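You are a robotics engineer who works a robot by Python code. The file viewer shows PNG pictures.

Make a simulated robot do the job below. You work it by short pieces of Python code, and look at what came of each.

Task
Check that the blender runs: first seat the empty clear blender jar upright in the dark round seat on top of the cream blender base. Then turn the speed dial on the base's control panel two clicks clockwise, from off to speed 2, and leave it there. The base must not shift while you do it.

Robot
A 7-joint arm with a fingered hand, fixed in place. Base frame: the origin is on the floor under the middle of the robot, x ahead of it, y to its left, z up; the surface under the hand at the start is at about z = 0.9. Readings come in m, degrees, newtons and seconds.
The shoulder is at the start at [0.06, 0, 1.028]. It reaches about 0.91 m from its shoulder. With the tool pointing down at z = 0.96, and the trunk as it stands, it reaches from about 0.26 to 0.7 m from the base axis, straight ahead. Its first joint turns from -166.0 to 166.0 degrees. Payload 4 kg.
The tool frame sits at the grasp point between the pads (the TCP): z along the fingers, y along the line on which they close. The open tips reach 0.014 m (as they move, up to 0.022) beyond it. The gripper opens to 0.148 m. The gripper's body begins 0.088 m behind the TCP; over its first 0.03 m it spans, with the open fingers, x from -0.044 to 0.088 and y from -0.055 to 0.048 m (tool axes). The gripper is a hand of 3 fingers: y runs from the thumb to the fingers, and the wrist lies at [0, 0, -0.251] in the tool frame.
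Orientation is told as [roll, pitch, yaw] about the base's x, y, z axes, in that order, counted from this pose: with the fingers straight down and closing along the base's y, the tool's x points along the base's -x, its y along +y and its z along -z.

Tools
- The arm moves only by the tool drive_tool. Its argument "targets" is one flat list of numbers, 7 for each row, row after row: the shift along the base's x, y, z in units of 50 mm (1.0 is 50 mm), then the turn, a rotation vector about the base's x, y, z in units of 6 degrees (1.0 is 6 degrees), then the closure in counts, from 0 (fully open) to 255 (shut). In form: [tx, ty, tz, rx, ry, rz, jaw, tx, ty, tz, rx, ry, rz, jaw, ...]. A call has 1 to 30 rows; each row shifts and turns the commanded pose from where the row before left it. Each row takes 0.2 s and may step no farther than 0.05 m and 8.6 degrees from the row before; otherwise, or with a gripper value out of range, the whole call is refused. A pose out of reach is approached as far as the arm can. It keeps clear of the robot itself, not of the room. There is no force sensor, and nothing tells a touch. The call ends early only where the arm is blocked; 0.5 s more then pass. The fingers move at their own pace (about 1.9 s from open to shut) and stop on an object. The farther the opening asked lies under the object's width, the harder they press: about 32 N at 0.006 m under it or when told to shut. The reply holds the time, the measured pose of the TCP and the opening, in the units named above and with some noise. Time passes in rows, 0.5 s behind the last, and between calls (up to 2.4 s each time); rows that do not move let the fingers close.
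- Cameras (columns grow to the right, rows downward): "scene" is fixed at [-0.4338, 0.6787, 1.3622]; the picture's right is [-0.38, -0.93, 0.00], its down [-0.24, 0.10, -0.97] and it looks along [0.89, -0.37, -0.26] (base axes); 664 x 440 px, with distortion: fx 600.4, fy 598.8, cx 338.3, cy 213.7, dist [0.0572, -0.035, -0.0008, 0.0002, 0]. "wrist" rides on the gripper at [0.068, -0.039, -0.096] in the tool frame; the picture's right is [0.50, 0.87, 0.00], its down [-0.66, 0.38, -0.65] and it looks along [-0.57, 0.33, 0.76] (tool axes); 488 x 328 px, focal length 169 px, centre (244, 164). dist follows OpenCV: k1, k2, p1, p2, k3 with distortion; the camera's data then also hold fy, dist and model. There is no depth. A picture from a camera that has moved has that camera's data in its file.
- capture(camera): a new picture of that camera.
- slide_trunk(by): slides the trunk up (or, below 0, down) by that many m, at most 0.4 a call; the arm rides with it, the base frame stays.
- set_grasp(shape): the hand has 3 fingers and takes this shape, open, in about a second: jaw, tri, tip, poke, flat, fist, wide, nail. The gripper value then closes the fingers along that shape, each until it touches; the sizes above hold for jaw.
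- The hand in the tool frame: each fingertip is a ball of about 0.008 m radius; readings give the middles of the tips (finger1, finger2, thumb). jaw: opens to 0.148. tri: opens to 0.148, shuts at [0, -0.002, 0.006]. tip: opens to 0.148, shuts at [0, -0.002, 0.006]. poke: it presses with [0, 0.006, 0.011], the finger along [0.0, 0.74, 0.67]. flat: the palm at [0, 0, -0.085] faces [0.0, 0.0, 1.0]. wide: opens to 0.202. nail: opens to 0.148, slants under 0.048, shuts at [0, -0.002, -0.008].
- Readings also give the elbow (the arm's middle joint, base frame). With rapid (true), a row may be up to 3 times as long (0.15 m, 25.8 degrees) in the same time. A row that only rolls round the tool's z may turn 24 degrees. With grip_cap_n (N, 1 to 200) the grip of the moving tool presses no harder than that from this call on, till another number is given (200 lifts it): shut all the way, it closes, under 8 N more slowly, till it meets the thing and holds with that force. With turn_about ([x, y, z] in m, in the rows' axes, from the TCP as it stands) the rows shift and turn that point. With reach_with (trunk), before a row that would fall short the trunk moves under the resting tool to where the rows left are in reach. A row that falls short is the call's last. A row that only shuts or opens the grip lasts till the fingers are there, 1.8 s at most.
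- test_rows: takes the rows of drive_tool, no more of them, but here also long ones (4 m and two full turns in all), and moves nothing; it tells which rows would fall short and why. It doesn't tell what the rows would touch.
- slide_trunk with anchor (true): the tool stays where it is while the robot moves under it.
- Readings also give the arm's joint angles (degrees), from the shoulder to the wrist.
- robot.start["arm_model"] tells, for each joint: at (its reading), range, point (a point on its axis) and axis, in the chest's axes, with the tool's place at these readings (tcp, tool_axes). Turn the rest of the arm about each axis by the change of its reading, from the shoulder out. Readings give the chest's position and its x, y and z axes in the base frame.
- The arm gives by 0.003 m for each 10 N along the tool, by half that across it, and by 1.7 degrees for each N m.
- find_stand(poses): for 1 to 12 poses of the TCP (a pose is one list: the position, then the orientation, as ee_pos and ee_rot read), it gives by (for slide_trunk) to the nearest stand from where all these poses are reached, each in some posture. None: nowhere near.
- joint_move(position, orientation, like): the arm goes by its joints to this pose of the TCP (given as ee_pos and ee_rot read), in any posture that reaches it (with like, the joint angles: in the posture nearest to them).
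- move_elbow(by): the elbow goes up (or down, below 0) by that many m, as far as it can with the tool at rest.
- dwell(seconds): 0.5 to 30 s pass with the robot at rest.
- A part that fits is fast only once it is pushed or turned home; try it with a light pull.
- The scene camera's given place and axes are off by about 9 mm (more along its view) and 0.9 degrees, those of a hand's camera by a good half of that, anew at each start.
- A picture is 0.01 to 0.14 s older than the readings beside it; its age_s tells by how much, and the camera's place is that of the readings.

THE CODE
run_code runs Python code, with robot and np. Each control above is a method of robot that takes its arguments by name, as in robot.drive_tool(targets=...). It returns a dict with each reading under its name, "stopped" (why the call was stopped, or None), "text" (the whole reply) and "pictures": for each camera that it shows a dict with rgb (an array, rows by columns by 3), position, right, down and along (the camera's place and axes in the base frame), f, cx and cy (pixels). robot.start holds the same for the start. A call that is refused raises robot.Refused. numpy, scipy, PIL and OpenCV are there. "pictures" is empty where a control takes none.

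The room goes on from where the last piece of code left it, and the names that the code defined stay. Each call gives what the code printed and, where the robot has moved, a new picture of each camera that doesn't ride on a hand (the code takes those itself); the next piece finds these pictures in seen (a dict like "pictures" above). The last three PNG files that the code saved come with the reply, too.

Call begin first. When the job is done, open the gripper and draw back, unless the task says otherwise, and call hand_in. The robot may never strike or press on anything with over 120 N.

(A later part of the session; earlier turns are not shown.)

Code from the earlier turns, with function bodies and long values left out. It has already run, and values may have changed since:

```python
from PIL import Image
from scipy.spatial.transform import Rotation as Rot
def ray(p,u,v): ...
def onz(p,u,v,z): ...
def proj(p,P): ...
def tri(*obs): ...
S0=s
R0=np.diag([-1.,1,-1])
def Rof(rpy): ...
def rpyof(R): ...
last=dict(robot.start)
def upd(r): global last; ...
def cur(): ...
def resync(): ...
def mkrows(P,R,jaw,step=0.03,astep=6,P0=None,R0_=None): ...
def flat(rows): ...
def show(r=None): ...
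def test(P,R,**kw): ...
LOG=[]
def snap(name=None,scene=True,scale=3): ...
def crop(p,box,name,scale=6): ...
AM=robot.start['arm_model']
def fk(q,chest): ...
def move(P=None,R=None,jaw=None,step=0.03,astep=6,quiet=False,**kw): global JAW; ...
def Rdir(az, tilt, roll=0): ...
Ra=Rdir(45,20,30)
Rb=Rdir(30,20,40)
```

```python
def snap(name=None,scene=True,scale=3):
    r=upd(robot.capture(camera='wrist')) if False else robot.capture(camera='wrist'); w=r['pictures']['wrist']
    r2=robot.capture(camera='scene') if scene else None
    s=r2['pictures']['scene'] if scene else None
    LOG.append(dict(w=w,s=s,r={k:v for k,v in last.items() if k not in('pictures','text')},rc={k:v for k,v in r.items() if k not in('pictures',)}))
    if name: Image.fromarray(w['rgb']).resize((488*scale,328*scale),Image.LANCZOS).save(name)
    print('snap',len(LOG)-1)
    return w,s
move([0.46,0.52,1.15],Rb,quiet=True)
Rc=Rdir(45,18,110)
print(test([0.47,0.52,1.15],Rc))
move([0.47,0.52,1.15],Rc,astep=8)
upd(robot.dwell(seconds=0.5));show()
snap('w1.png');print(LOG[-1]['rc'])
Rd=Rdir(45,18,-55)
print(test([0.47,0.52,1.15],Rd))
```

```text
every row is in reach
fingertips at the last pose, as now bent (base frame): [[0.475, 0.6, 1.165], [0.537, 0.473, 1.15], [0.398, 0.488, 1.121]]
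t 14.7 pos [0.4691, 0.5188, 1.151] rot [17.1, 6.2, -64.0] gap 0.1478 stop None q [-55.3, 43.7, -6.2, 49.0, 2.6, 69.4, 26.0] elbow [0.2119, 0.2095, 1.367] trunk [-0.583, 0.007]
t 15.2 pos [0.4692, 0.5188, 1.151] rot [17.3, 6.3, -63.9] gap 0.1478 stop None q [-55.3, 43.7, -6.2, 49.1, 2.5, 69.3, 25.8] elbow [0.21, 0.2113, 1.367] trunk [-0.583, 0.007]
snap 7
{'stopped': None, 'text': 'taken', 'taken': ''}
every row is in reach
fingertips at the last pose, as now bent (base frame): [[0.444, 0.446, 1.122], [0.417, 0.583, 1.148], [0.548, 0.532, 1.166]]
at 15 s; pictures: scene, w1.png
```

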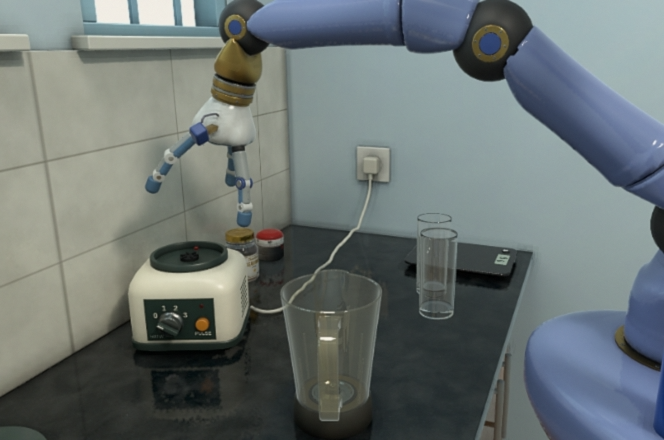

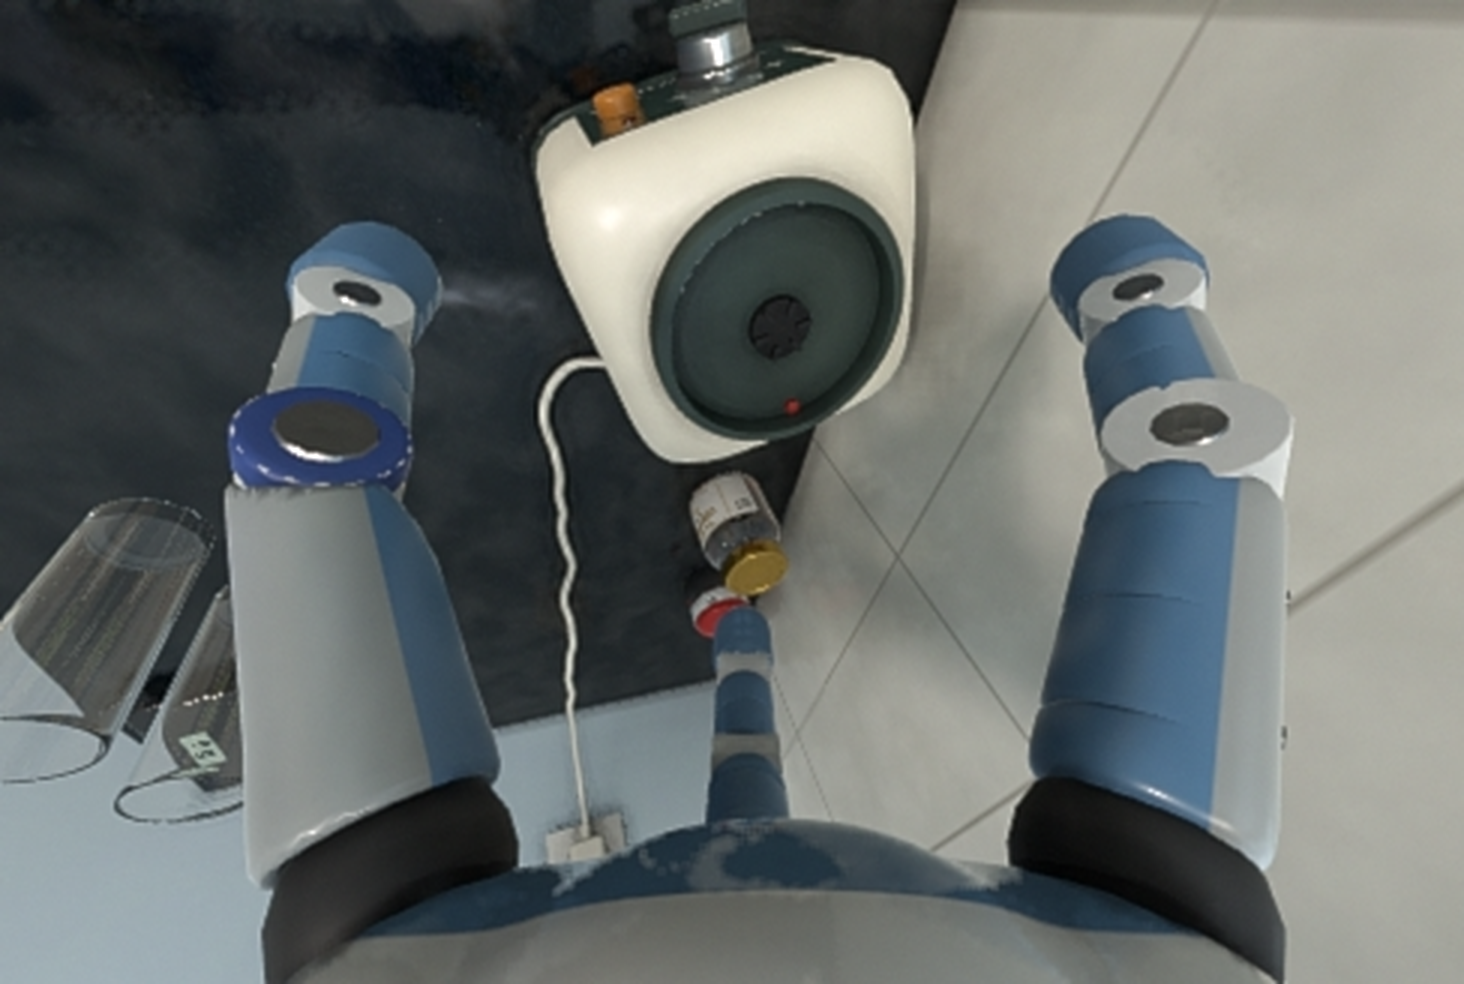

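```python
move([0.47,0.52,1.15],Rd,astep=8)
upd(robot.dwell(seconds=0.5));show()
snap('w1.png')
Re=Rdir(45,10,-60)
move([0.38,0.42,1.2],Re,astep=8)
upd(robot.dwell(seconds=0.5));show()
snap('w2.png')
```

```text
t 19.7 pos [0.4684, 0.5205, 1.1492] rot [-14.7, -10.3, 101.7] gap 0.1478 stop None q [-43.5, 45.2, 21.4, 48.3, -19.3, 71.2, -130.3] elbow [0.2426, 0.1899, 1.3631] trunk [-0.583, 0.007]
t 20.2 pos [0.4683, 0.5205, 1.1493] rot [-14.6, -10.4, 101.4] gap 0.1478 stop None q [-43.5, 45.2, 21.4, 48.3, -19.3, 71.2, -130.1] elbow [0.2426, 0.1899, 1.3631] trunk [-0.583, 0.007]
snap 8
t 21.7 pos [0.3801, 0.4171, 1.2001] rot [-8.9, -5.0, 105.4] gap 0.1478 stop None q [-35.4, 23.0, 25.9, 75.3, -12.7, 74.2, -133.9] elbow [0.1817, 0.1042, 1.4458] trunk [-0.583, 0.007]
t 22.2 pos [0.3798, 0.4178, 1.2007] rot [-8.6, -4.8, 105.3] gap 0.1478 stop None q [-35.5, 23.3, 25.9, 74.7, -12.8, 74.6, -133.9] elbow [0.185, 0.1078, 1.4441] trunk [-0.583, 0.007]
snap 9
at 22 s; pictures: scene, w1.png, w2.png
```

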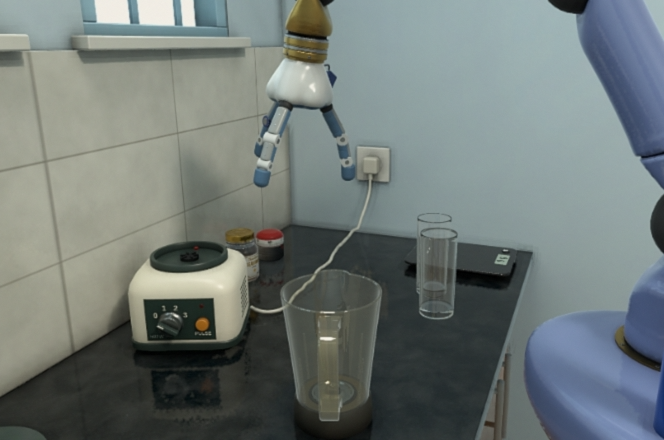

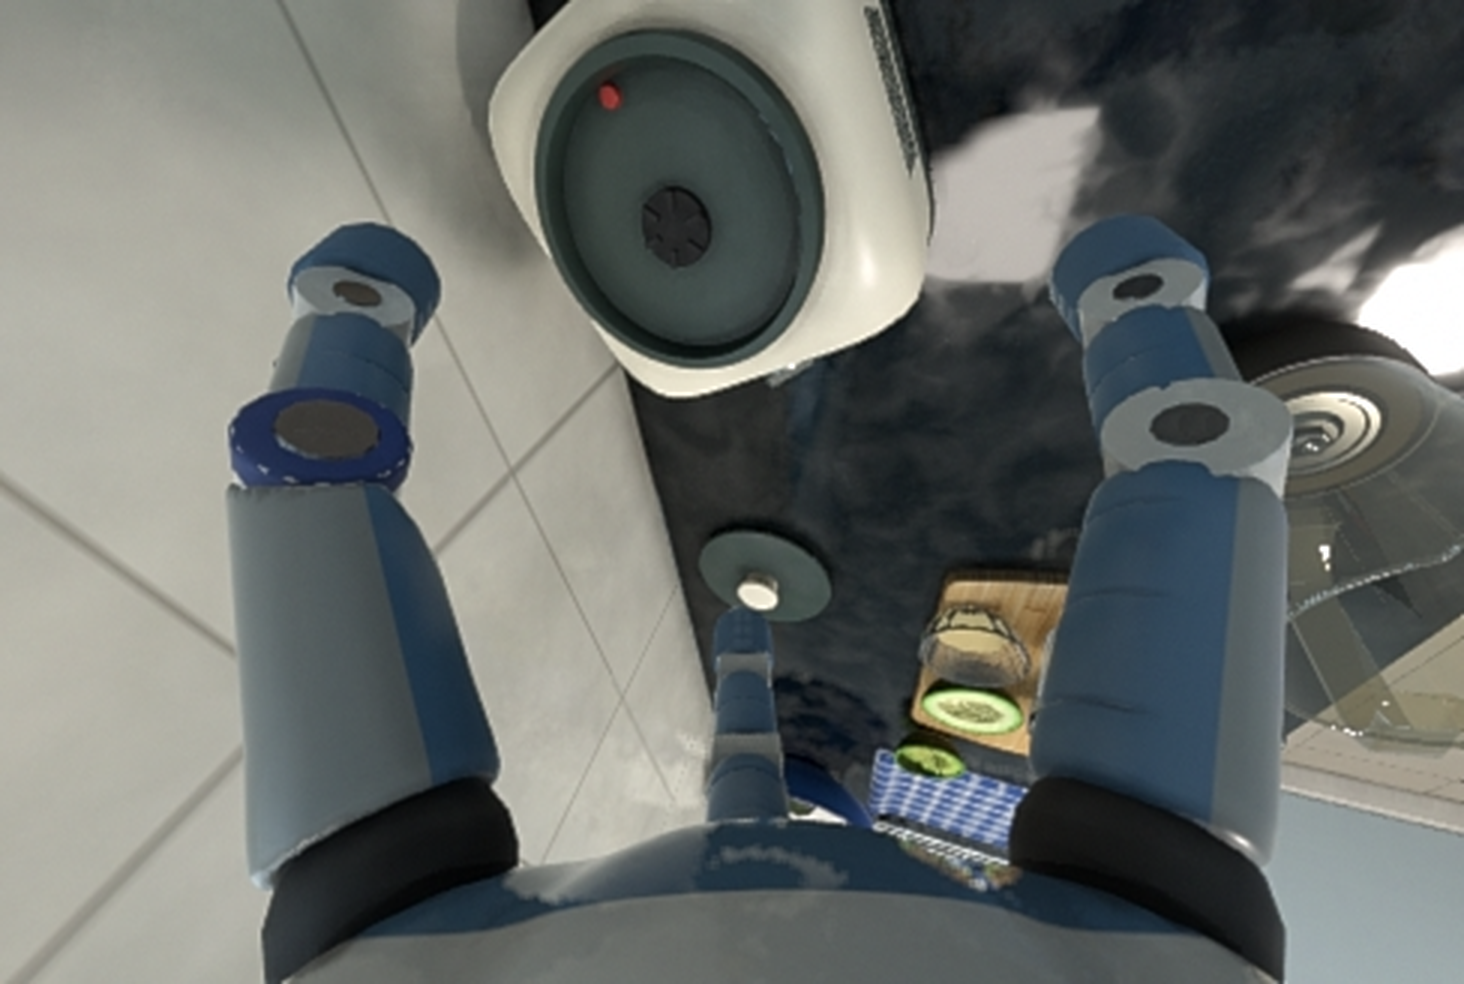

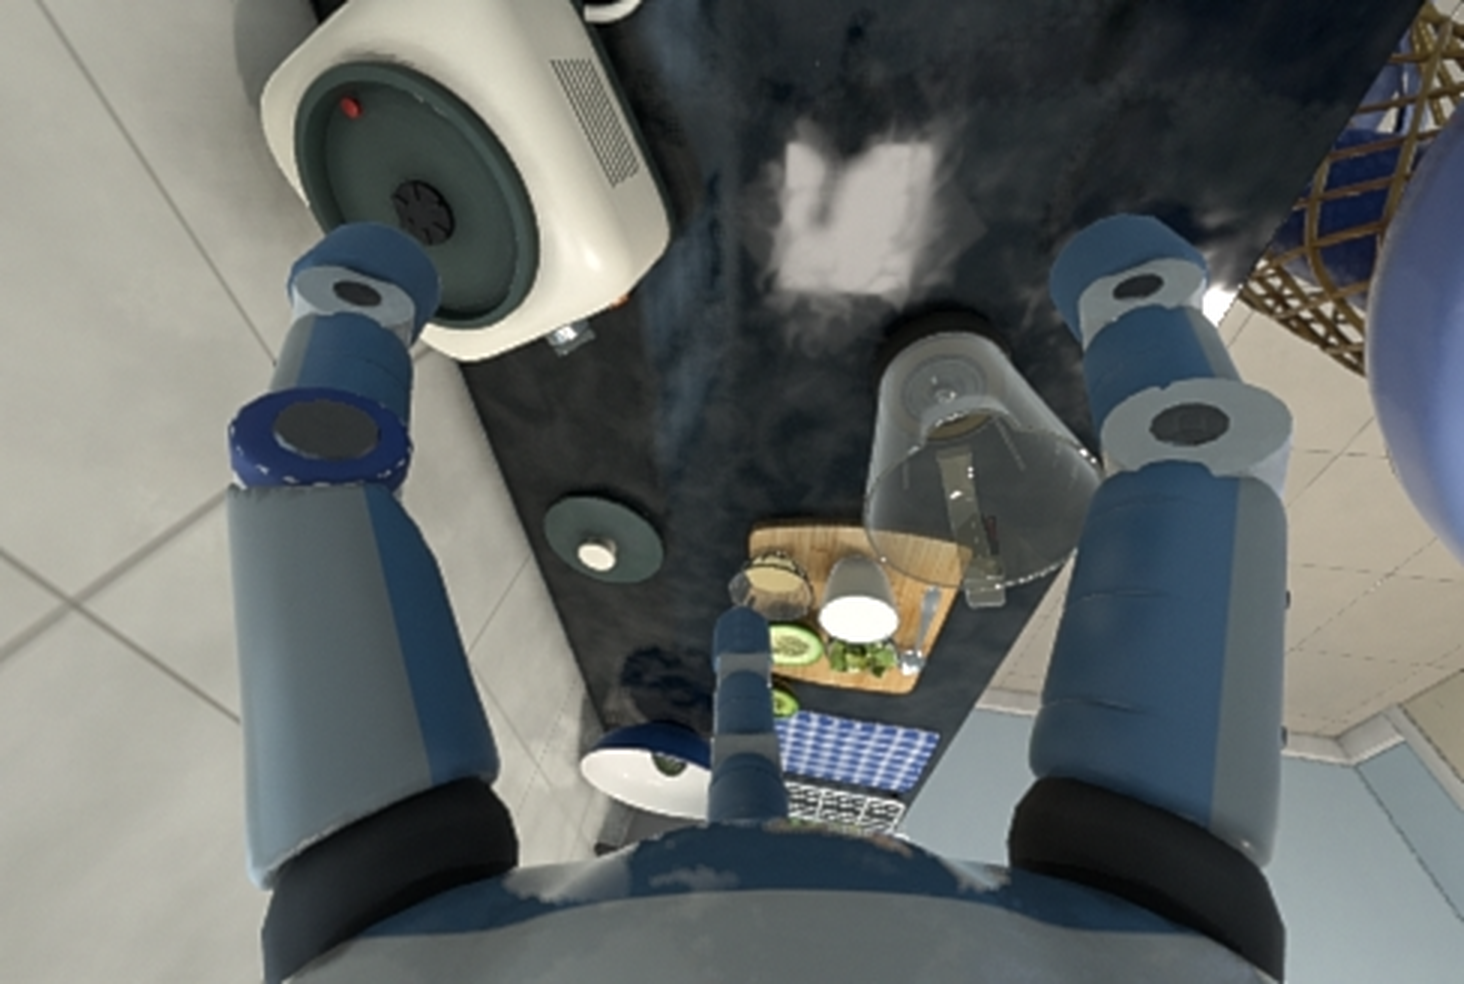

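```python
from PIL import ImageDraw
def tips_world(r):
    R=Rof(r['ee_rot']);return np.array(r['ee_pos'])+np.array(r['fingertips'])@R.T
sheet=Image.new('RGB',(6*240,5*240));k=0
ORG={}
for i,L in enumerate(LOG):
    uv=proj(L['s'],tips_world(L['r']))
    for j in range(3):
        u0,v0=int(uv[j,0])-15,int(uv[j,1])-15
        ORG[i,j]=(u0,v0,k)
        im=Image.fromarray(L['s']['rgb']).crop((u0,v0,u0+30,v0+30)).resize((240,240),Image.BICUBIC)
        d=ImageDraw.Draw(im);x,y=(uv[j]-[u0,v0])*8;d.ellipse((x-3,y-3,x+3,y+3),fill='red');d.text((3,3),f'{i},{j}',fill='yellow')
        sheet.paste(im,((k%6)*240,(k//6)*240));k+=1
sheet.save('sheet.png')
```

```text
at 22 s; pictures: sheet.png
```

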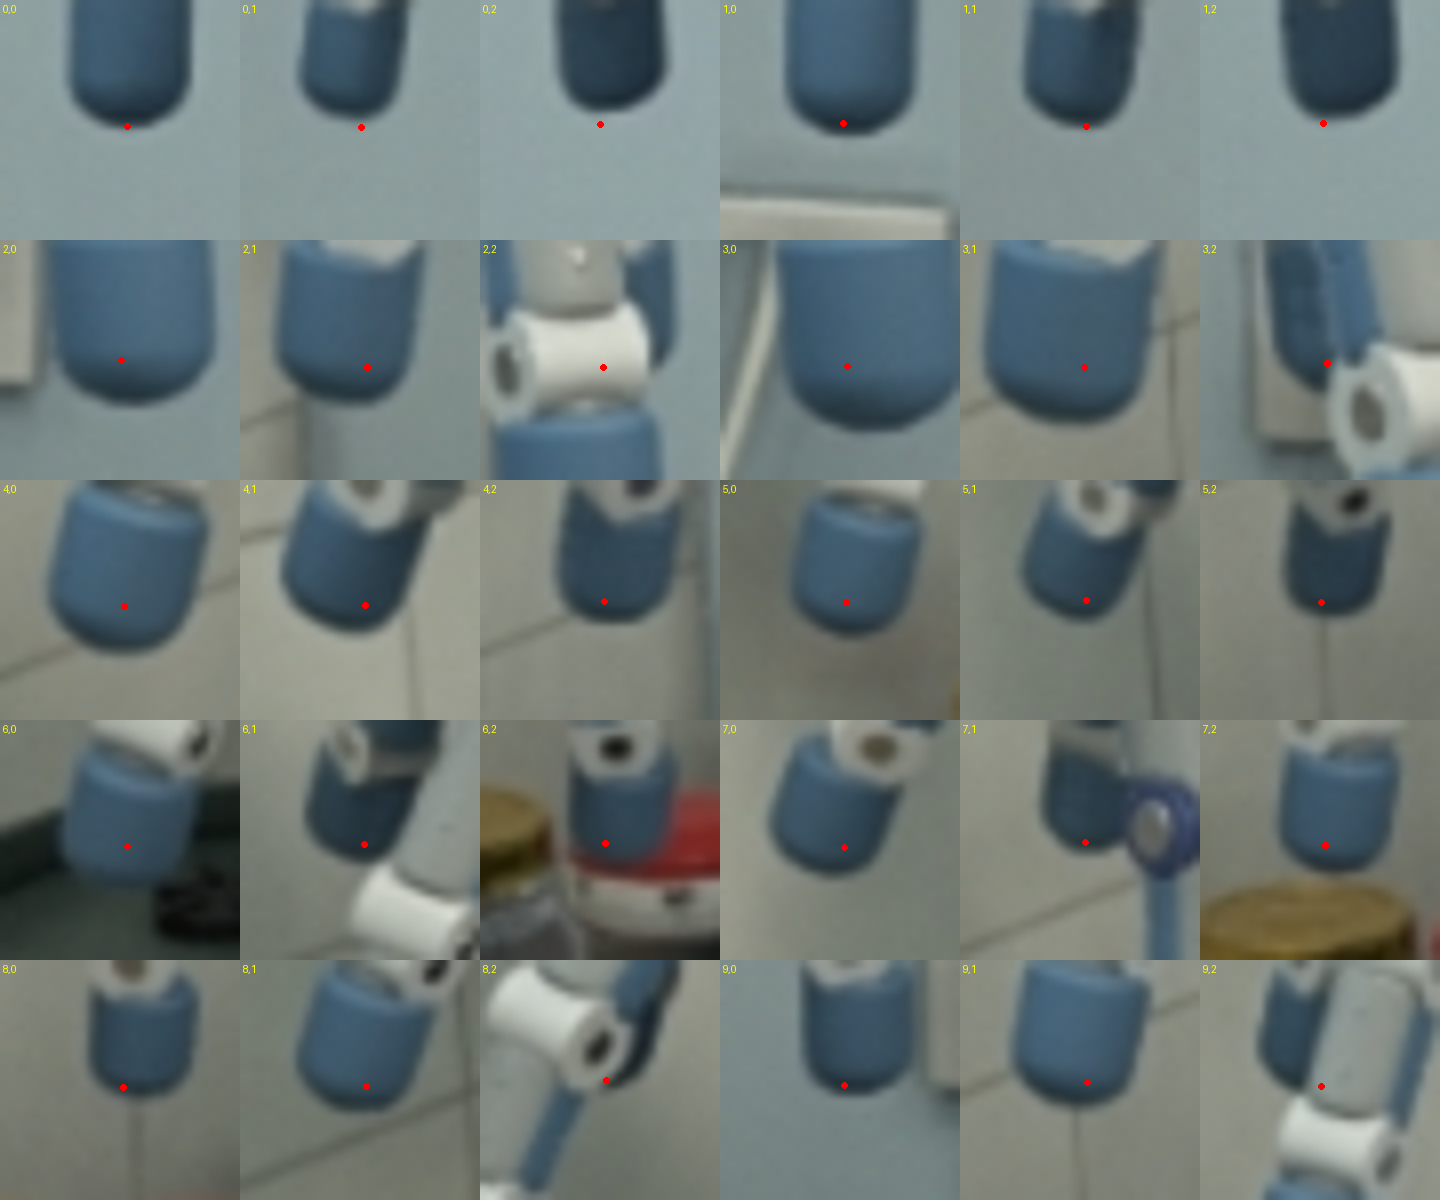

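```python
from scipy.optimize import least_squares
OBS={
'pin':{0:(900,584),1:(805,575),2:(470,587),4:(512,377),5:(625,362),6:(651,458),7:(793,407),8:(610,97),9:(350,107),'s':(589,744)},
'coup':{0:(944,566),1:(847,554),2:(516,580),4:(563,357),5:(711,334),6:(711,412),7:(780,327),8:(675,227),9:(421,212),'s':(568,766)},
'knob':{2:(861,577),3:(729,567),5:(1356,229),8:(757,595),9:(596,555)},
'A':{4:(752,473),5:(915,498),6:(1032,494),8:(513,472),9:(72,603),2:(636,686),3:(470,658),'s':(183,787)},
'B':{4:(427,479),5:(484,503),6:(596,596),7:(899,556),0:(807,673),'s':(553,635)},
'A2':{4:(757,650),5:(969,748),'s':(137,485)},
'red':{0:(638,593),1:(561,587),2:(176,497),4:(181,340),5:(160,315),'s':(810,700)},
'gold':{1:(650,594),6:(455,510),7:(756,571),'s':(720,698)},
'blade':{0:(1097,148),1:(966,123),2:(738,258),3:(600,193),8:(1312,437),9:(945,396)},
'corner':{0:(515,620),'s':(875,675)},
'corner2':{0:(100,187),'s':(1598,757)},
}
TIP={(0,0):(130,126),(0,1):(347,118),(0,2):(612,110),(1,0):(851,134),(1,1):(1077,127),(1,2):(1341,118),(2,0):(134,404),(2,1):(341,403),(3,0):(870,430),(3,1):(1063,422),(4,0):(112,652),(4,1):(335,630),(4,2):(612,622),(5,0):(846,634),(5,1):(1066,617),(5,2):(1331,616),(6,1):(345,860),(6,2):(620,868),(7,0):(820,874),(7,1):(1082,853),(7,2):(1334,872),(8,0):(140,1098),(8,1):(350,1110),(9,0):(857,1095),(9,1):(1068,1106)}
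TIPuv={}
for key,(x,y) in TIP.items():
    u0,v0,k=ORG[key];TIPuv[key]=(u0+(x-(k%6)*240)/8,v0+(y-(k//6)*240)/8)
def adj(p,x):
    C=np.stack([p['right'],p['down'],p['along']],1)
    q=dict(p);q['position']=np.array(p['position'])+C@x[:3]
    C2=C@Rot.from_rotvec(x[3:6]).as_matrix();q['right'],q['down'],q['along']=C2.T
    return q
names=list(OBS)
def cam0(i): return S0 if i=='s' else LOG[i]['w']
X0=np.array([tri(*[(cam0(i),u/3,v/3) for i,(u,v) in OBS[n].items()])[0] for n in names])
NV=10
def res(x,verbose=False):
    xw,xs,ab=x[:6],x[6:12],x[12:14];X=x[14:14+3*len(names)].reshape(-1,3);xv=x[14+3*len(names):].reshape(-1,6)
    out=[];cams={i:adj(LOG[i]['w'],xw+xv[i]) for i in range(NV)};cams['s']=adj(S0,xs)
    for n,P in zip(names,X):
        for i,(u,v) in OBS[n].items():
            e=proj(cams[i],P)[0]-np.array([u,v])/3;out+=list(e/0.6)
            if verbose and np.abs(e).max()>1: print(n,i,e)
    for (i,j),uv in TIPuv.items():
        r=LOG[i]['r'];t=np.array(r['fingertips'][j]);t2=t+np.r_[t[:2]/np.linalg.norm(t[:2])*ab[0],ab[1]]
        e=proj(cams['s'],np.array(r['ee_pos'])+Rof(r['ee_rot'])@t2)[0]-uv;out+=list(e/0.8)
        if verbose and np.abs(e).max()>1.2: print('tip',i,j,e)
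    out+=list(xw[:3]/0.003)+list(xw[3:]/np.radians(0.4))+list(xs[:3]/0.008)+list(xs[3:]/np.radians(0.7))+[(ab[0]-0.002)/0.003,(ab[1]-0.008)/0.001]
    out+=list((xv[:,:3]/0.0006).ravel())+list((xv[:,3:]/np.radians(0.15)).ravel())
    return np.array(out)
x0=np.r_[np.zeros(12),0.002,0.008,X0.ravel(),np.zeros(6*NV)]
sol=least_squares(res,x0,loss='soft_l1',x_scale=0.01)
x=sol.x;res(x,True);print(sol.cost,len(sol.fun))
XW,XS=x[:6],x[6:12];XV=x[14+3*len(names):].reshape(-1,6)
print('wrist',XW[:3],np.degrees(XW[3:]),'scene',XS[:3],np.degrees(XS[3:]),x[12:14])
LM=dict(zip(names,x[14:14+3*len(names)].reshape(-1,3)))
cov=np.linalg.inv(sol.jac.T@sol.jac);sd=np.sqrt(np.diag(cov))
for k,n in enumerate(names):print(n,LM[n],sd[14+3*k:17+3*k])
```

```text
coup s [0.4161 1.3894]
A 9 [ 80.6075 -58.5773]
A 3 [-0.33   -1.0415]
tip 6 2 [ 0.1306 -1.657 ]
264.09455909145686 248
wrist [-0.0016  0.0043 -0.0016] [-0.4328 -0.3614  0.4173] scene [ 0.0003 -0.0073  0.0043] [-0.8673 -0.1159  0.8776] [0.0029 0.0079]
pin [0.5752 0.5323 1.0317] [0.0011 0.0007 0.0017]
coup [0.5305 0.5506 1.0322] [0.001  0.0008 0.0018]
knob [0.2697 0.8332 0.9345] [0.0016 0.0036 0.0031]
A [0.5274 0.7393 1.0535] [0.0014 0.0011 0.0015]
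B [0.7365 0.5268 1.0548] [0.0033 0.001  0.0019]
A2 [0.5262 0.739  1.2079] [0.0016 0.0011 0.0013]
red [0.8227 0.3315 0.957 ] [0.0041 0.0014 0.0028]
gold [0.7291 0.4214 0.998 ] [0.0039 0.0012 0.0025]
blade [0.2124 0.4248 0.9372] [0.0009 0.0011 0.0025]
corner [1.053  0.2086 0.8978] [0.008  0.0026 0.0039]
corner2 [ 0.619  -0.2325  0.8941] [0.0048 0.0046 0.0038]
at 22 s; pictures: none, as the robot has not moved
```

```python
OBS['A2'][9]=OBS['A'].pop(9)
sol=least_squares(res,sol.x,loss='soft_l1',x_scale=0.01)
x=sol.x;res(x,True);print(sol.cost,len(sol.fun))
XW,XS=x[:6],x[6:12];XV=x[14+3*len(names):].reshape(-1,6)
print('wrist',XW[:3],np.degrees(XW[3:]),'scene',XS[:3],np.degrees(XS[3:]),x[12:14])
LM=dict(zip(names,x[14:14+3*len(names)].reshape(-1,3)))
for k,n in enumerate(names):print(n,LM[n])
def CW(i): return adj(LOG[i]['w'],XW+(XV[i] if 0<=i<len(XV) else 0))
def CS(i): return adj(LOG[i]['s'],XS)
avg=np.mean([LOG[i]['s']['rgb'].astype(float) for i in (0,1,2,3,4,9)],0).astype(np.uint8)
SA=dict(CS(0));SA['rgb']=avg
crop(SA,(260,255,400,440),'a.png',7)
crop(SA,(115,225,265,365),'b.png',8)
crop(LOG[2]['w'],(190,45,320,155),'c.png',9)
```

```text
coup s [0.326  1.2562]
A 3 [-0.303  -1.3356]
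tip 6 2 [ 0.0906 -1.6134]
33.32044944101706 248
wrist [-0.001   0.0046 -0.0018] [-0.4187 -0.4395  0.3561] scene [ 0.0003 -0.007   0.0045] [-0.8403 -0.1137  0.8544] [0.0029 0.0079]
pin [0.5751 0.5324 1.032 ]
coup [0.5303 0.5507 1.0325]
knob [0.2697 0.8334 0.9344]
A [0.5272 0.739  1.0533]
B [0.7364 0.5267 1.0551]
A2 [0.5256 0.7389 1.2078]
red [0.8227 0.3313 0.9576]
gold [0.7291 0.4213 0.9983]
blade [0.2124 0.425  0.9371]
corner [1.0534 0.2084 0.8981]
corner2 [ 0.6197 -0.2332  0.8944]
at 22 s; pictures: a.png, b.png, c.png
```

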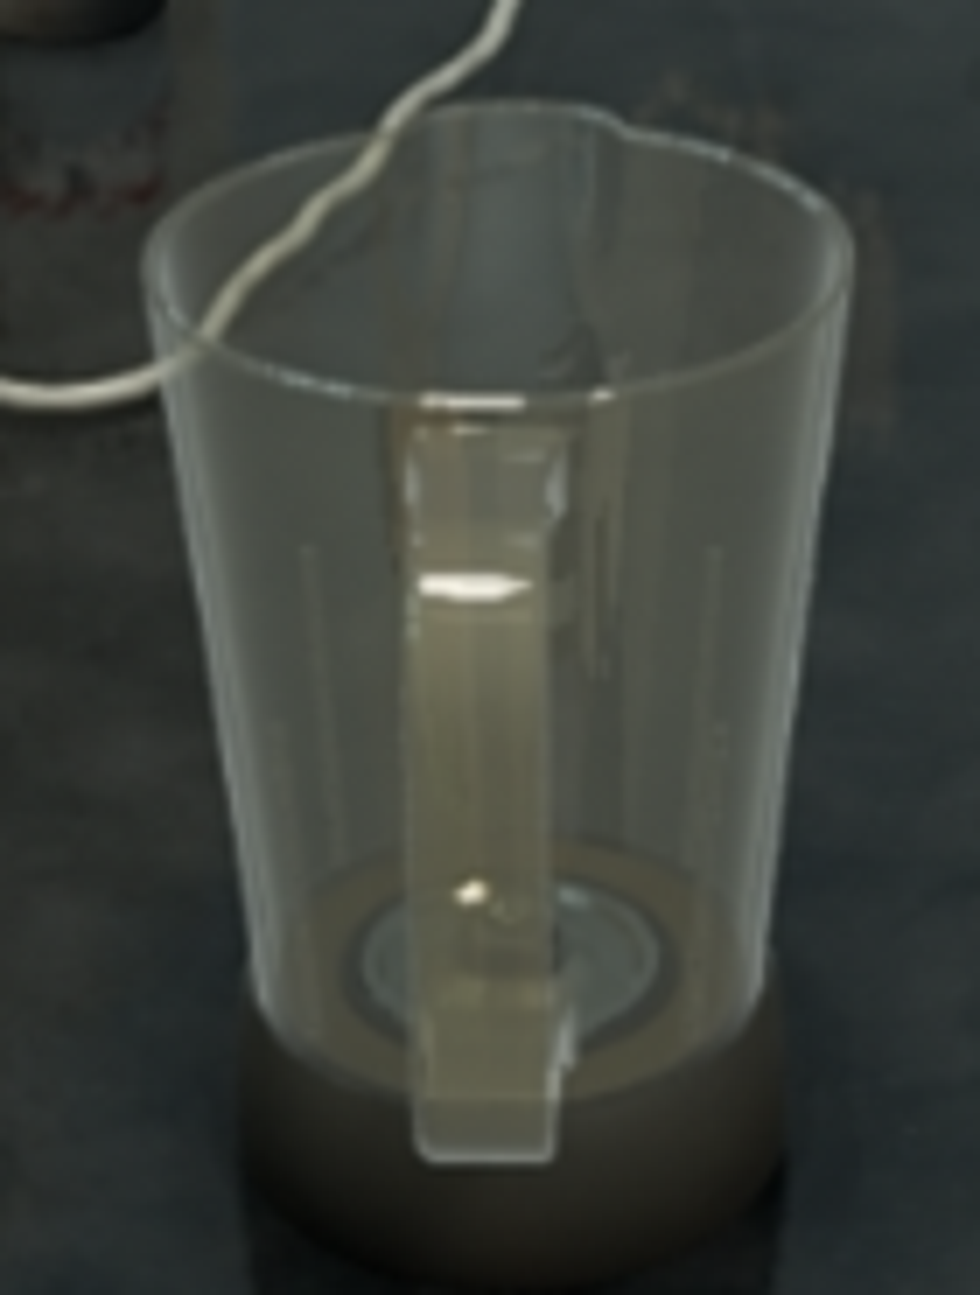

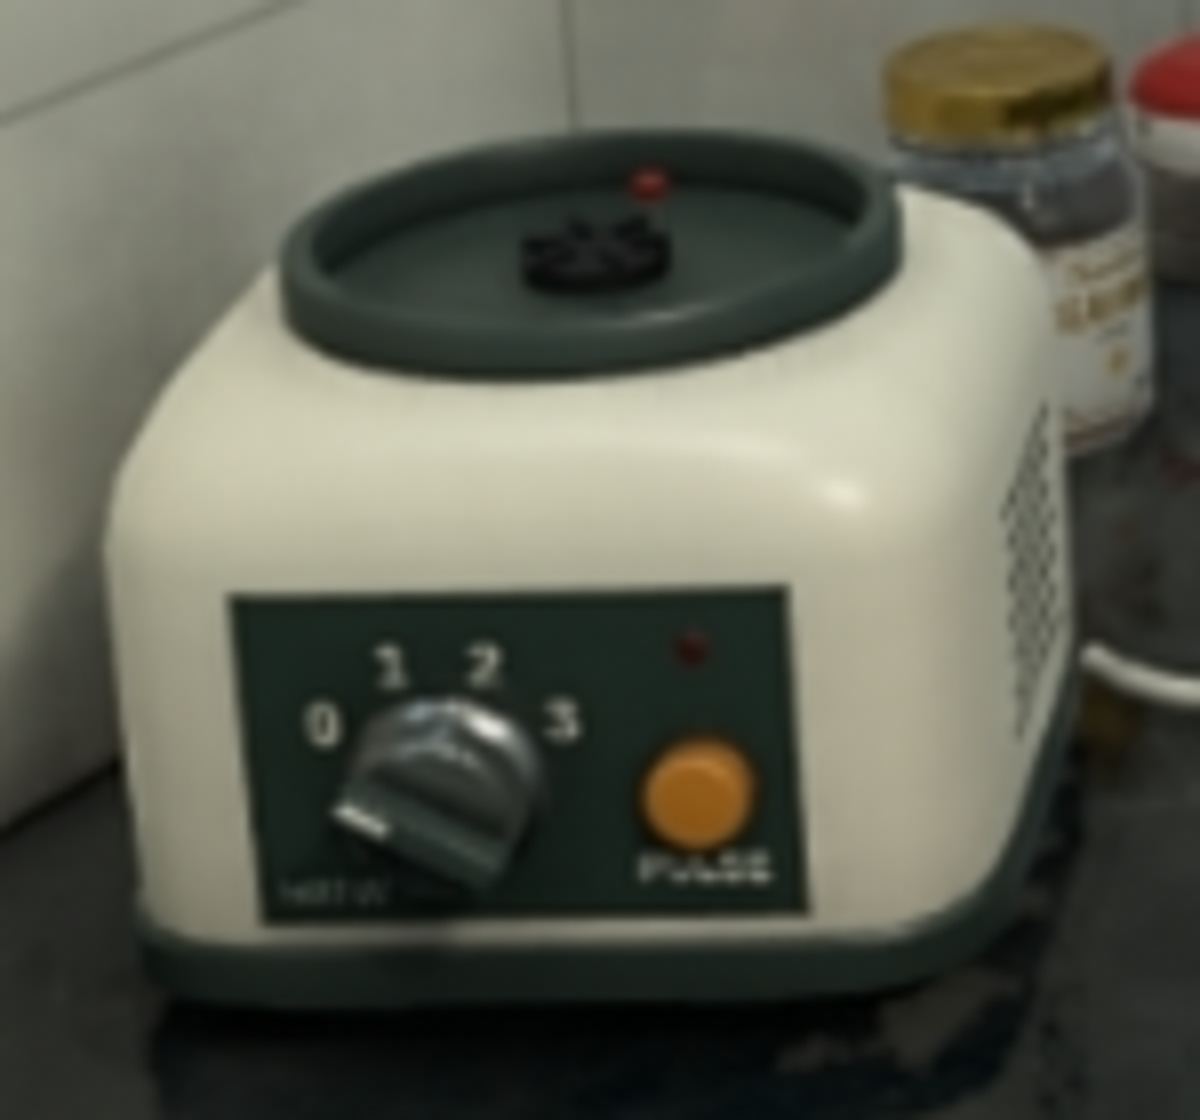

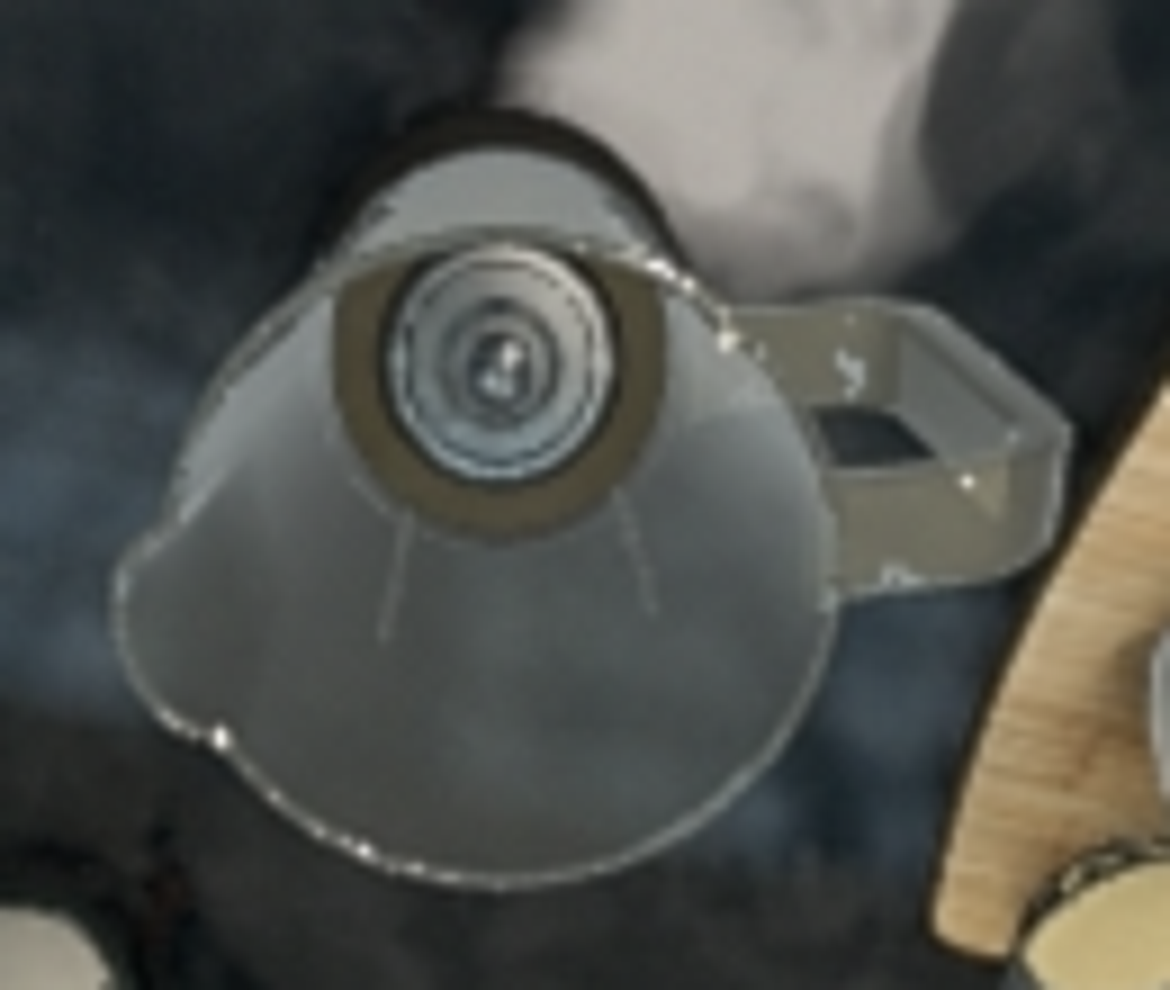

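```python
def fitcircle(obs,x0,fix={}):
    def f(x):
        x=x.copy()
        for k,v in fix.items(): x[k]=v
        o=[np.linalg.norm(onz(p,u,v,x[2])[:2]-x[:2])-x[3] for p,u,v in obs]
        return np.array(o)
    s=least_squares(f,np.array(x0,float),x_scale=0.01);x=s.x
    for k,v in fix.items(): x[k]=v
    return x,np.round(s.fun*1000,1)
def pts(p,l,sc=3,org=(0,0)): return [(p,org[0]+u/sc,org[1]+v/sc) for u,v in l]
rim=pts(SA,[(142,270),(853,255),(500,407),(300,388),(700,380),(730,150),(812,198),(300,145)],7,(260,255))+pts(CW(2),[(500,228),(735,335),(838,570),(760,777),(500,892),(365,859),(270,800),(210,408),(300,295)],9,(190,45))+pts(CW(3),[(520,96),(430,130),(560,371),(662,290),(476,337)])
print('rim',fitcircle(rim,[0.21,0.42,1.11,0.06]))
col=pts(SA,[(243,1140),(785,1140),(510,1290),(330,1240),(700,1245)],7,(260,255))
print('collar',fitcircle(col,[0.21,0.42,0.9,0.05],{2:0.9}))
colt=pts(SA,[(255,990),(762,985),(510,1102),(350,1080),(660,1078)],7,(260,255))+pts(CW(2),[(500,146),(400,185),(600,185)],9,(190,45))
print('collar top',fitcircle(colt,[0.21,0.42,0.93,0.05]))
def circ(c,r,n=72,R=np.eye(3)):
    a=np.linspace(0,2*np.pi,n);return np.array(c)+np.stack([r*np.cos(a),r*np.sin(a),0*a],1)@R.T
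def overlay(p,curves,box=None,scale=4,name=None,dots=False):
    box=box or (0,0,p['rgb'].shape[1],p['rgb'].shape[0])
    im=Image.fromarray(p['rgb']).crop(box);im=im.resize((im.width*scale,im.height*scale),Image.BICUBIC);d=ImageDraw.Draw(im)
    cols=['red','lime','cyan','magenta','yellow','orange','white']
    for k,c in enumerate(curves):
        uv=(proj(p,c)-box[:2])*scale
        if dots or len(uv)==1:
            for u,v in uv:d.ellipse((u-1.5,v-1.5,u+1.5,v+1.5),fill=cols[k%7])
        else:d.line([tuple(q) for q in uv],fill=cols[k%7],width=1)
    if name: im.save(name)
    return im
def hcat(ims,name):
    W=sum(i.width for i in ims);H=max(i.height for i in ims);s=Image.new('RGB',(W,H));x=0
    for i in ims:s.paste(i,(x,0));x+=i.width
    s.save(name)
c=LM['coup']
cv=[circ([c[0],c[1],1.039],0.058),circ([c[0],c[1],1.039],0.064),circ([c[0],c[1],1.026],0.054)]
hcat([overlay(CW(7),cv,(205,45,315,160),7,dots=True),overlay(CW(8),cv,(170,0,285,130),7,dots=True)],'a.png')
hcat([overlay(SA,cv,(140,230,240,285),8,dots=True),overlay(CW(6),cv,(180,85,295,175),7,dots=True)],'b.png')
```

```text
rim (array([0.2144, 0.4268, 1.0726, 0.0629]), array([-1.6,  1. ,  0.8,  0.3,  1.9,  1.2, -0.5,  0.6, -0.4, -1.8, -0.2,
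        1.5,  1.4, -0.6, -0.9, -2.9, -1.2,  1.6,  1.4,  0.1, -2.9,  1.1]))
collar (array([0.211 , 0.4261, 0.9   , 0.0505]), array([ 0.7, -0.5,  0.5, -1.2,  0.5]))
collar top (array([0.2134, 0.4265, 0.9327, 0.0473]), array([ 0.1,  0.4, -1.1,  0.5,  0.7,  0.8, -0.7, -0.8]))
at 22 s; pictures: a.png, b.png
```

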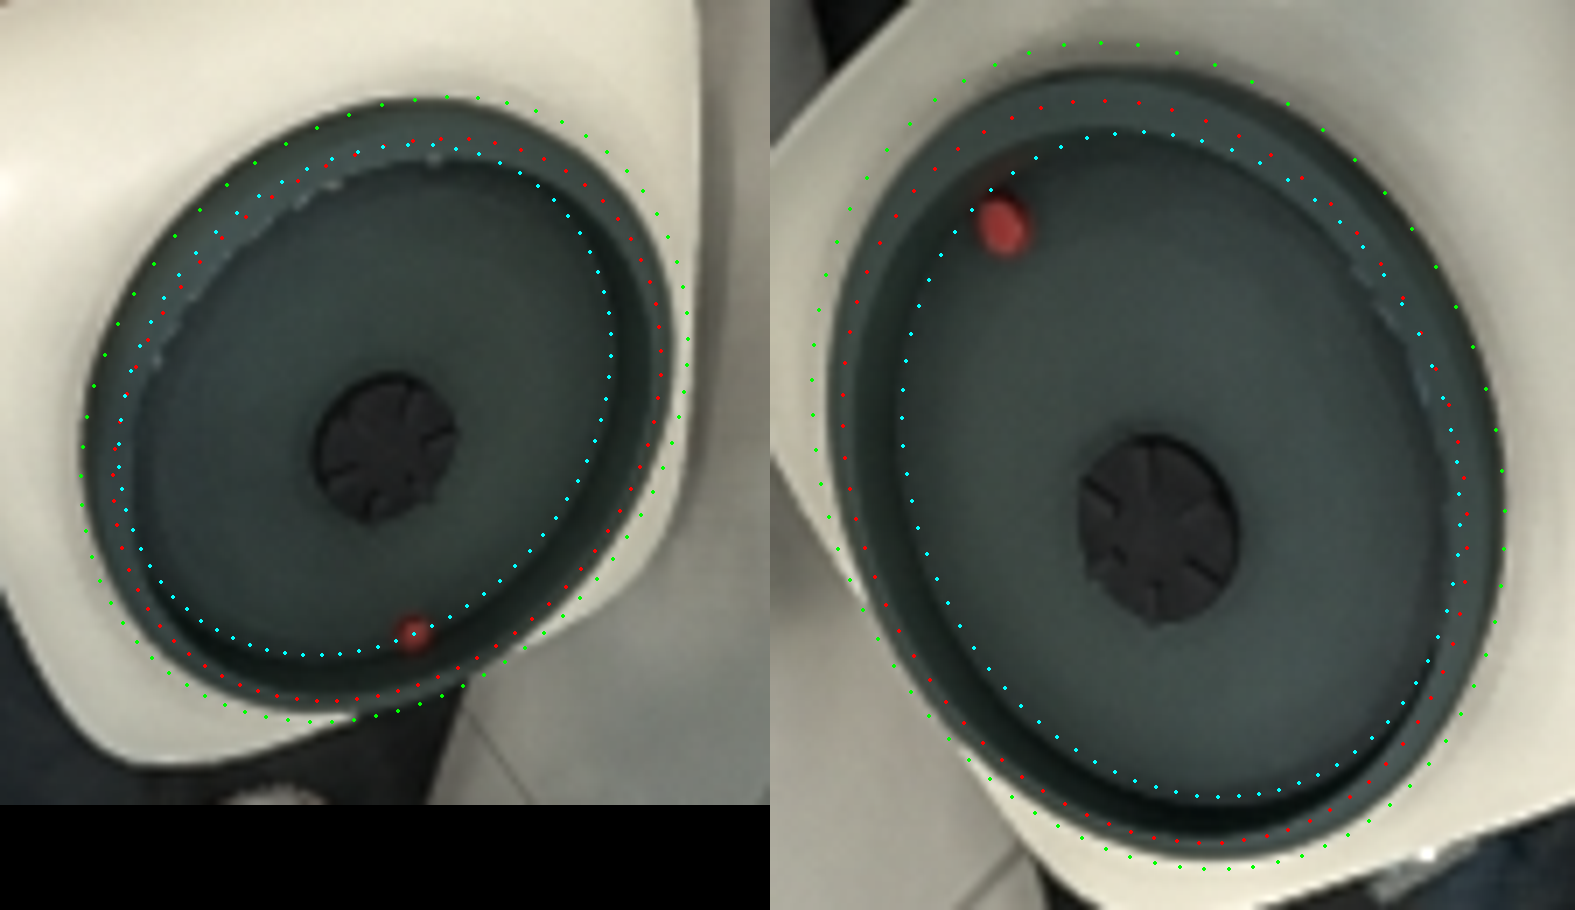

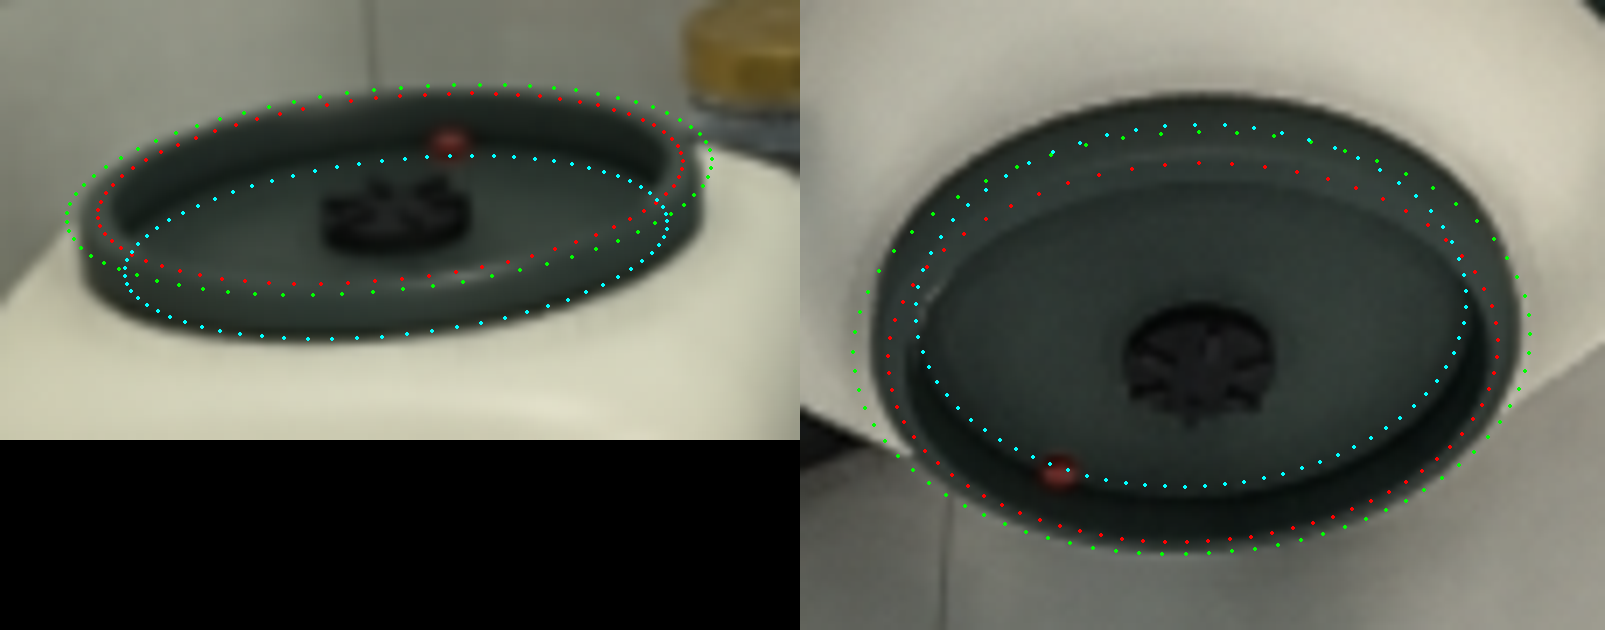

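```python
JC=np.array([0.2135,0.4265]);SEAT=np.array([0.5303,0.5507]);ZF=1.027
def ik(P,R,chestz,q0,w=1e-3):
    chest=np.array([0,0,chestz]);rg=np.array(AM['range'])
    def f(q):
        p,r,_=fk(q,chest)
        return np.r_[(p-P)*100,Rot.from_matrix(r@R.T).as_rotvec()*30,(q-q0)*w]
    s=least_squares(f,np.clip(q0,rg[:,0]+.1,rg[:,1]-.1),bounds=(rg[:,0],rg[:,1]))
    return s.x,np.linalg.norm(s.fun[:3])/100,np.degrees(np.linalg.norm(s.fun[3:6])/30)
_,_,pp=fk([0,0,0,2,0,0,0],np.zeros(3));print('max reach',np.linalg.norm(pp[5]-pp[1]))
# handle and spout
print('handle top bend',tri((SA,260+478/7,255+585/7),(CW(2),190+1030/9,45+500/9),(CW(3),750/3,258/3)))
print('handle low bend',tri((SA,260+485/7,255+1150/7),(CW(2),190+925/9,45+350/9)))
for uv in [(830,470),(830,598),(950,465),(950,585),(1060,500)]:
    P=onz(CW(2),190+uv[0]/9,45+uv[1]/9,1.064);d=P[:2]-JC;print(uv,np.linalg.norm(d),np.degrees(np.arctan2(d[1],d[0])))
for uv in [(165,530),(120,570),(112,620),(135,680),(170,725),(222,745)]:
    P=onz(CW(2),190+uv[0]/9,45+uv[1]/9,1.073);d=P[:2]-JC;print('spout',uv,np.linalg.norm(d),np.degrees(np.arctan2(d[1],d[0])))
for th in (24,27,30,33):
  for dz in (0,0.03):
    R=Rdir(49.5,th,210);f=-Rdir(49.5,th,0)[:,0]
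    P=np.r_[SEAT,ZF+0.173+dz]+0.03*R[:,2]-0.016*f
    print(th,dz,P,ik(P,R,1.153,np.array([-50,50,0,30,0,60,120.])))
```

```text
max reach 0.6612206227523302
handle top bend (array([0.1204, 0.4659, 1.0598]), [0.001, 0.0021, 0.0021])
handle low bend (array([0.1214, 0.467 , 0.9608]), [0.0001, 0.0001])
(830, 470) 0.06304574737417042 168.9428079032879
(830, 598) 0.06312973131592071 146.6855871452531
(950, 465) 0.08374957307293648 164.68146465363066
(950, 585) 0.08533853435639087 149.19552596696107
(1060, 500) 0.10329081318270741 158.24331285997295
spout (165, 530) 0.06137178890854781 -42.98388456083224
spout (120, 570) 0.06941480629746748 -35.31962840199775
spout (112, 620) 0.07229140756891304 -27.47271618208672
spout (135, 680) 0.07154415373514758 -17.59640952784751
spout (170, 725) 0.06920580195727463 -8.841640816028915
spout (222, 745) 0.06226229203094639 -1.8022153111315673
24 0 [0.5287 0.5489 1.1661] (array([-49.5598,  62.4639,  -0.4595,  12.7081,   0.4295,  80.7091,
       119.9631]), np.float64(0.0007606376751439562), np.float64(0.12132717852545652))
24 0.03 [0.5287 0.5489 1.1961] (array([-49.8297,  60.1473,  -2.7458,  12.6302,   2.6112,  82.0375,
       119.7189]), np.float64(0.007522869131323606), np.float64(1.2002952311561637))
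27 0 [0.5299 0.5502 1.166 ] (array([-49.5297,  52.8104,  -0.0798,  32.7044,   0.0607,  67.4873,
       119.9937]), np.float64(2.5017123184846167e-07), np.float64(6.71600685763817e-05))
27 0.03 [0.5299 0.5502 1.196 ] (array([-49.5453,  60.2023,  -0.3274,  12.707 ,   0.3007,  79.9752,
       119.9776]), np.float64(0.0007390184802372012), np.float64(0.1177947176663081))
30 0 [0.531  0.5516 1.166 ] (array([-49.5419,  48.5255,  -0.0957,  41.8758,   0.0749,  59.601 ,
       119.9836]), np.float64(8.750857261417267e-07), np.float64(0.00013913525686161613))
30 0.03 [0.531  0.5516 1.196 ] (array([-49.531 ,  50.5538,  -0.0821,  32.7184,   0.0616,  66.7298,
       119.9935]), np.float64(1.1171562056346638e-07), np.float64(4.1028261566663905e-05))
33 0 [0.5322 0.5529 1.1661] (array([-49.5516,  45.4309,  -0.1054,  48.7459,   0.0849,  52.8256,
       119.9748]), np.float64(1.372388559767735e-06), np.float64(0.00024093737175398953))
33 0.03 [0.5322 0.5529 1.1961] (array([-49.5439,  46.2949,  -0.0987,  41.8638,   0.076 ,  58.8435,
       119.9832]), np.float64(9.759377707749723e-07), np.float64(0.0001570407723374635))
at 22 s; pictures: none, as the robot has not moved
```

```python
move([0.30,0.40,1.22],Rdir(55,20,30),astep=8,quiet=True)
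move([0.25,0.41,1.21],Rdir(62,25,120),astep=8,quiet=True)
RG=Rdir(67.3,28,210)
move([0.2135,0.4265,1.20],RG,astep=8)
print(last['text'])
ims=[]
def handshot():
    w,s=snap();uv=proj(CS(-1),np.array(last['ee_pos']))[0].astype(int)
    p=CS(-1);return overlay(p,[t[None] for t in tips_world(last)],(uv[0]-100,uv[1]-150,uv[0]+130,uv[1]+60),3)
ims.append(handshot())
upd(robot.set_grasp(shape='wide'));print(last['fingertips'],last['finger_gap']);ims.append(handshot())
for j in (30,50,70):
    move(jaw=j,quiet=True);print(j,last['fingertips'],last['finger_gap'])
    if j==70: ims.append(handshot())
hcat(ims,'a.png')
Image.fromarray(LOG[-1]['w']['rgb']).resize((1464,984),Image.LANCZOS).save('w1.png')
```

```text
t 30.2 pos [0.2113, 0.4268, 1.2008] rot [-15.1, 23.9, -146.3] gap 0.1478 stop None q [-40.4, -4.0, 29.6, 111.4, 0.7, 44.0, 123.1] elbow [0.0538, 0.0198, 1.4895] trunk [-0.583, 0.007]
time: 30.2
ee_pos: [0.2113, 0.4268, 1.2008]
ee_rot: [-15.1, 23.9, -146.3]
finger_gap: 0.1478
shape: jaw
fingertips: [[0.0709, 0.0411, 0.0064], [-0.0705, 0.0411, 0.0066], [-0.0001, -0.0823, 0.0061]]
joint angles: [-40.4, -4.0, 29.6, 111.4, 0.7, 44.0, 123.1]
elbow: [0.0538, 0.0198, 1.4895]
joints allow a turn about the tool's z of: [50.0, -290.0]
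trunk travel left (down, up): [-0.583, 0.007]
chest position: [-0.0002, 0.0005, 1.1489]
chest axes: [[1.0, 0.0, 0.0001], [0.0, 1.0, -0.0001], [-0.0001, 0.0001, 1.0]]
snap 10
[[0.095, 0.0545, -0.0103], [-0.0949, 0.0545, -0.0112], [-0.0003, -0.1094, -0.0133]] 0.201
snap 11
30 [[0.0824, 0.048, -0.003], [-0.0838, 0.048, -0.0031], [0.0003, -0.0967, -0.0037]] 0.1778
50 [[0.0711, 0.0406, 0.0054], [-0.071, 0.0411, 0.0053], [-0.0003, -0.0865, 0.0023]] 0.1481
70 [[0.0664, 0.0384, 0.0082], [-0.0653, 0.038, 0.0087], [0.0002, -0.0796, 0.0067]] 0.1444
snap 12
at 35 s; pictures: scene, w1.png
```

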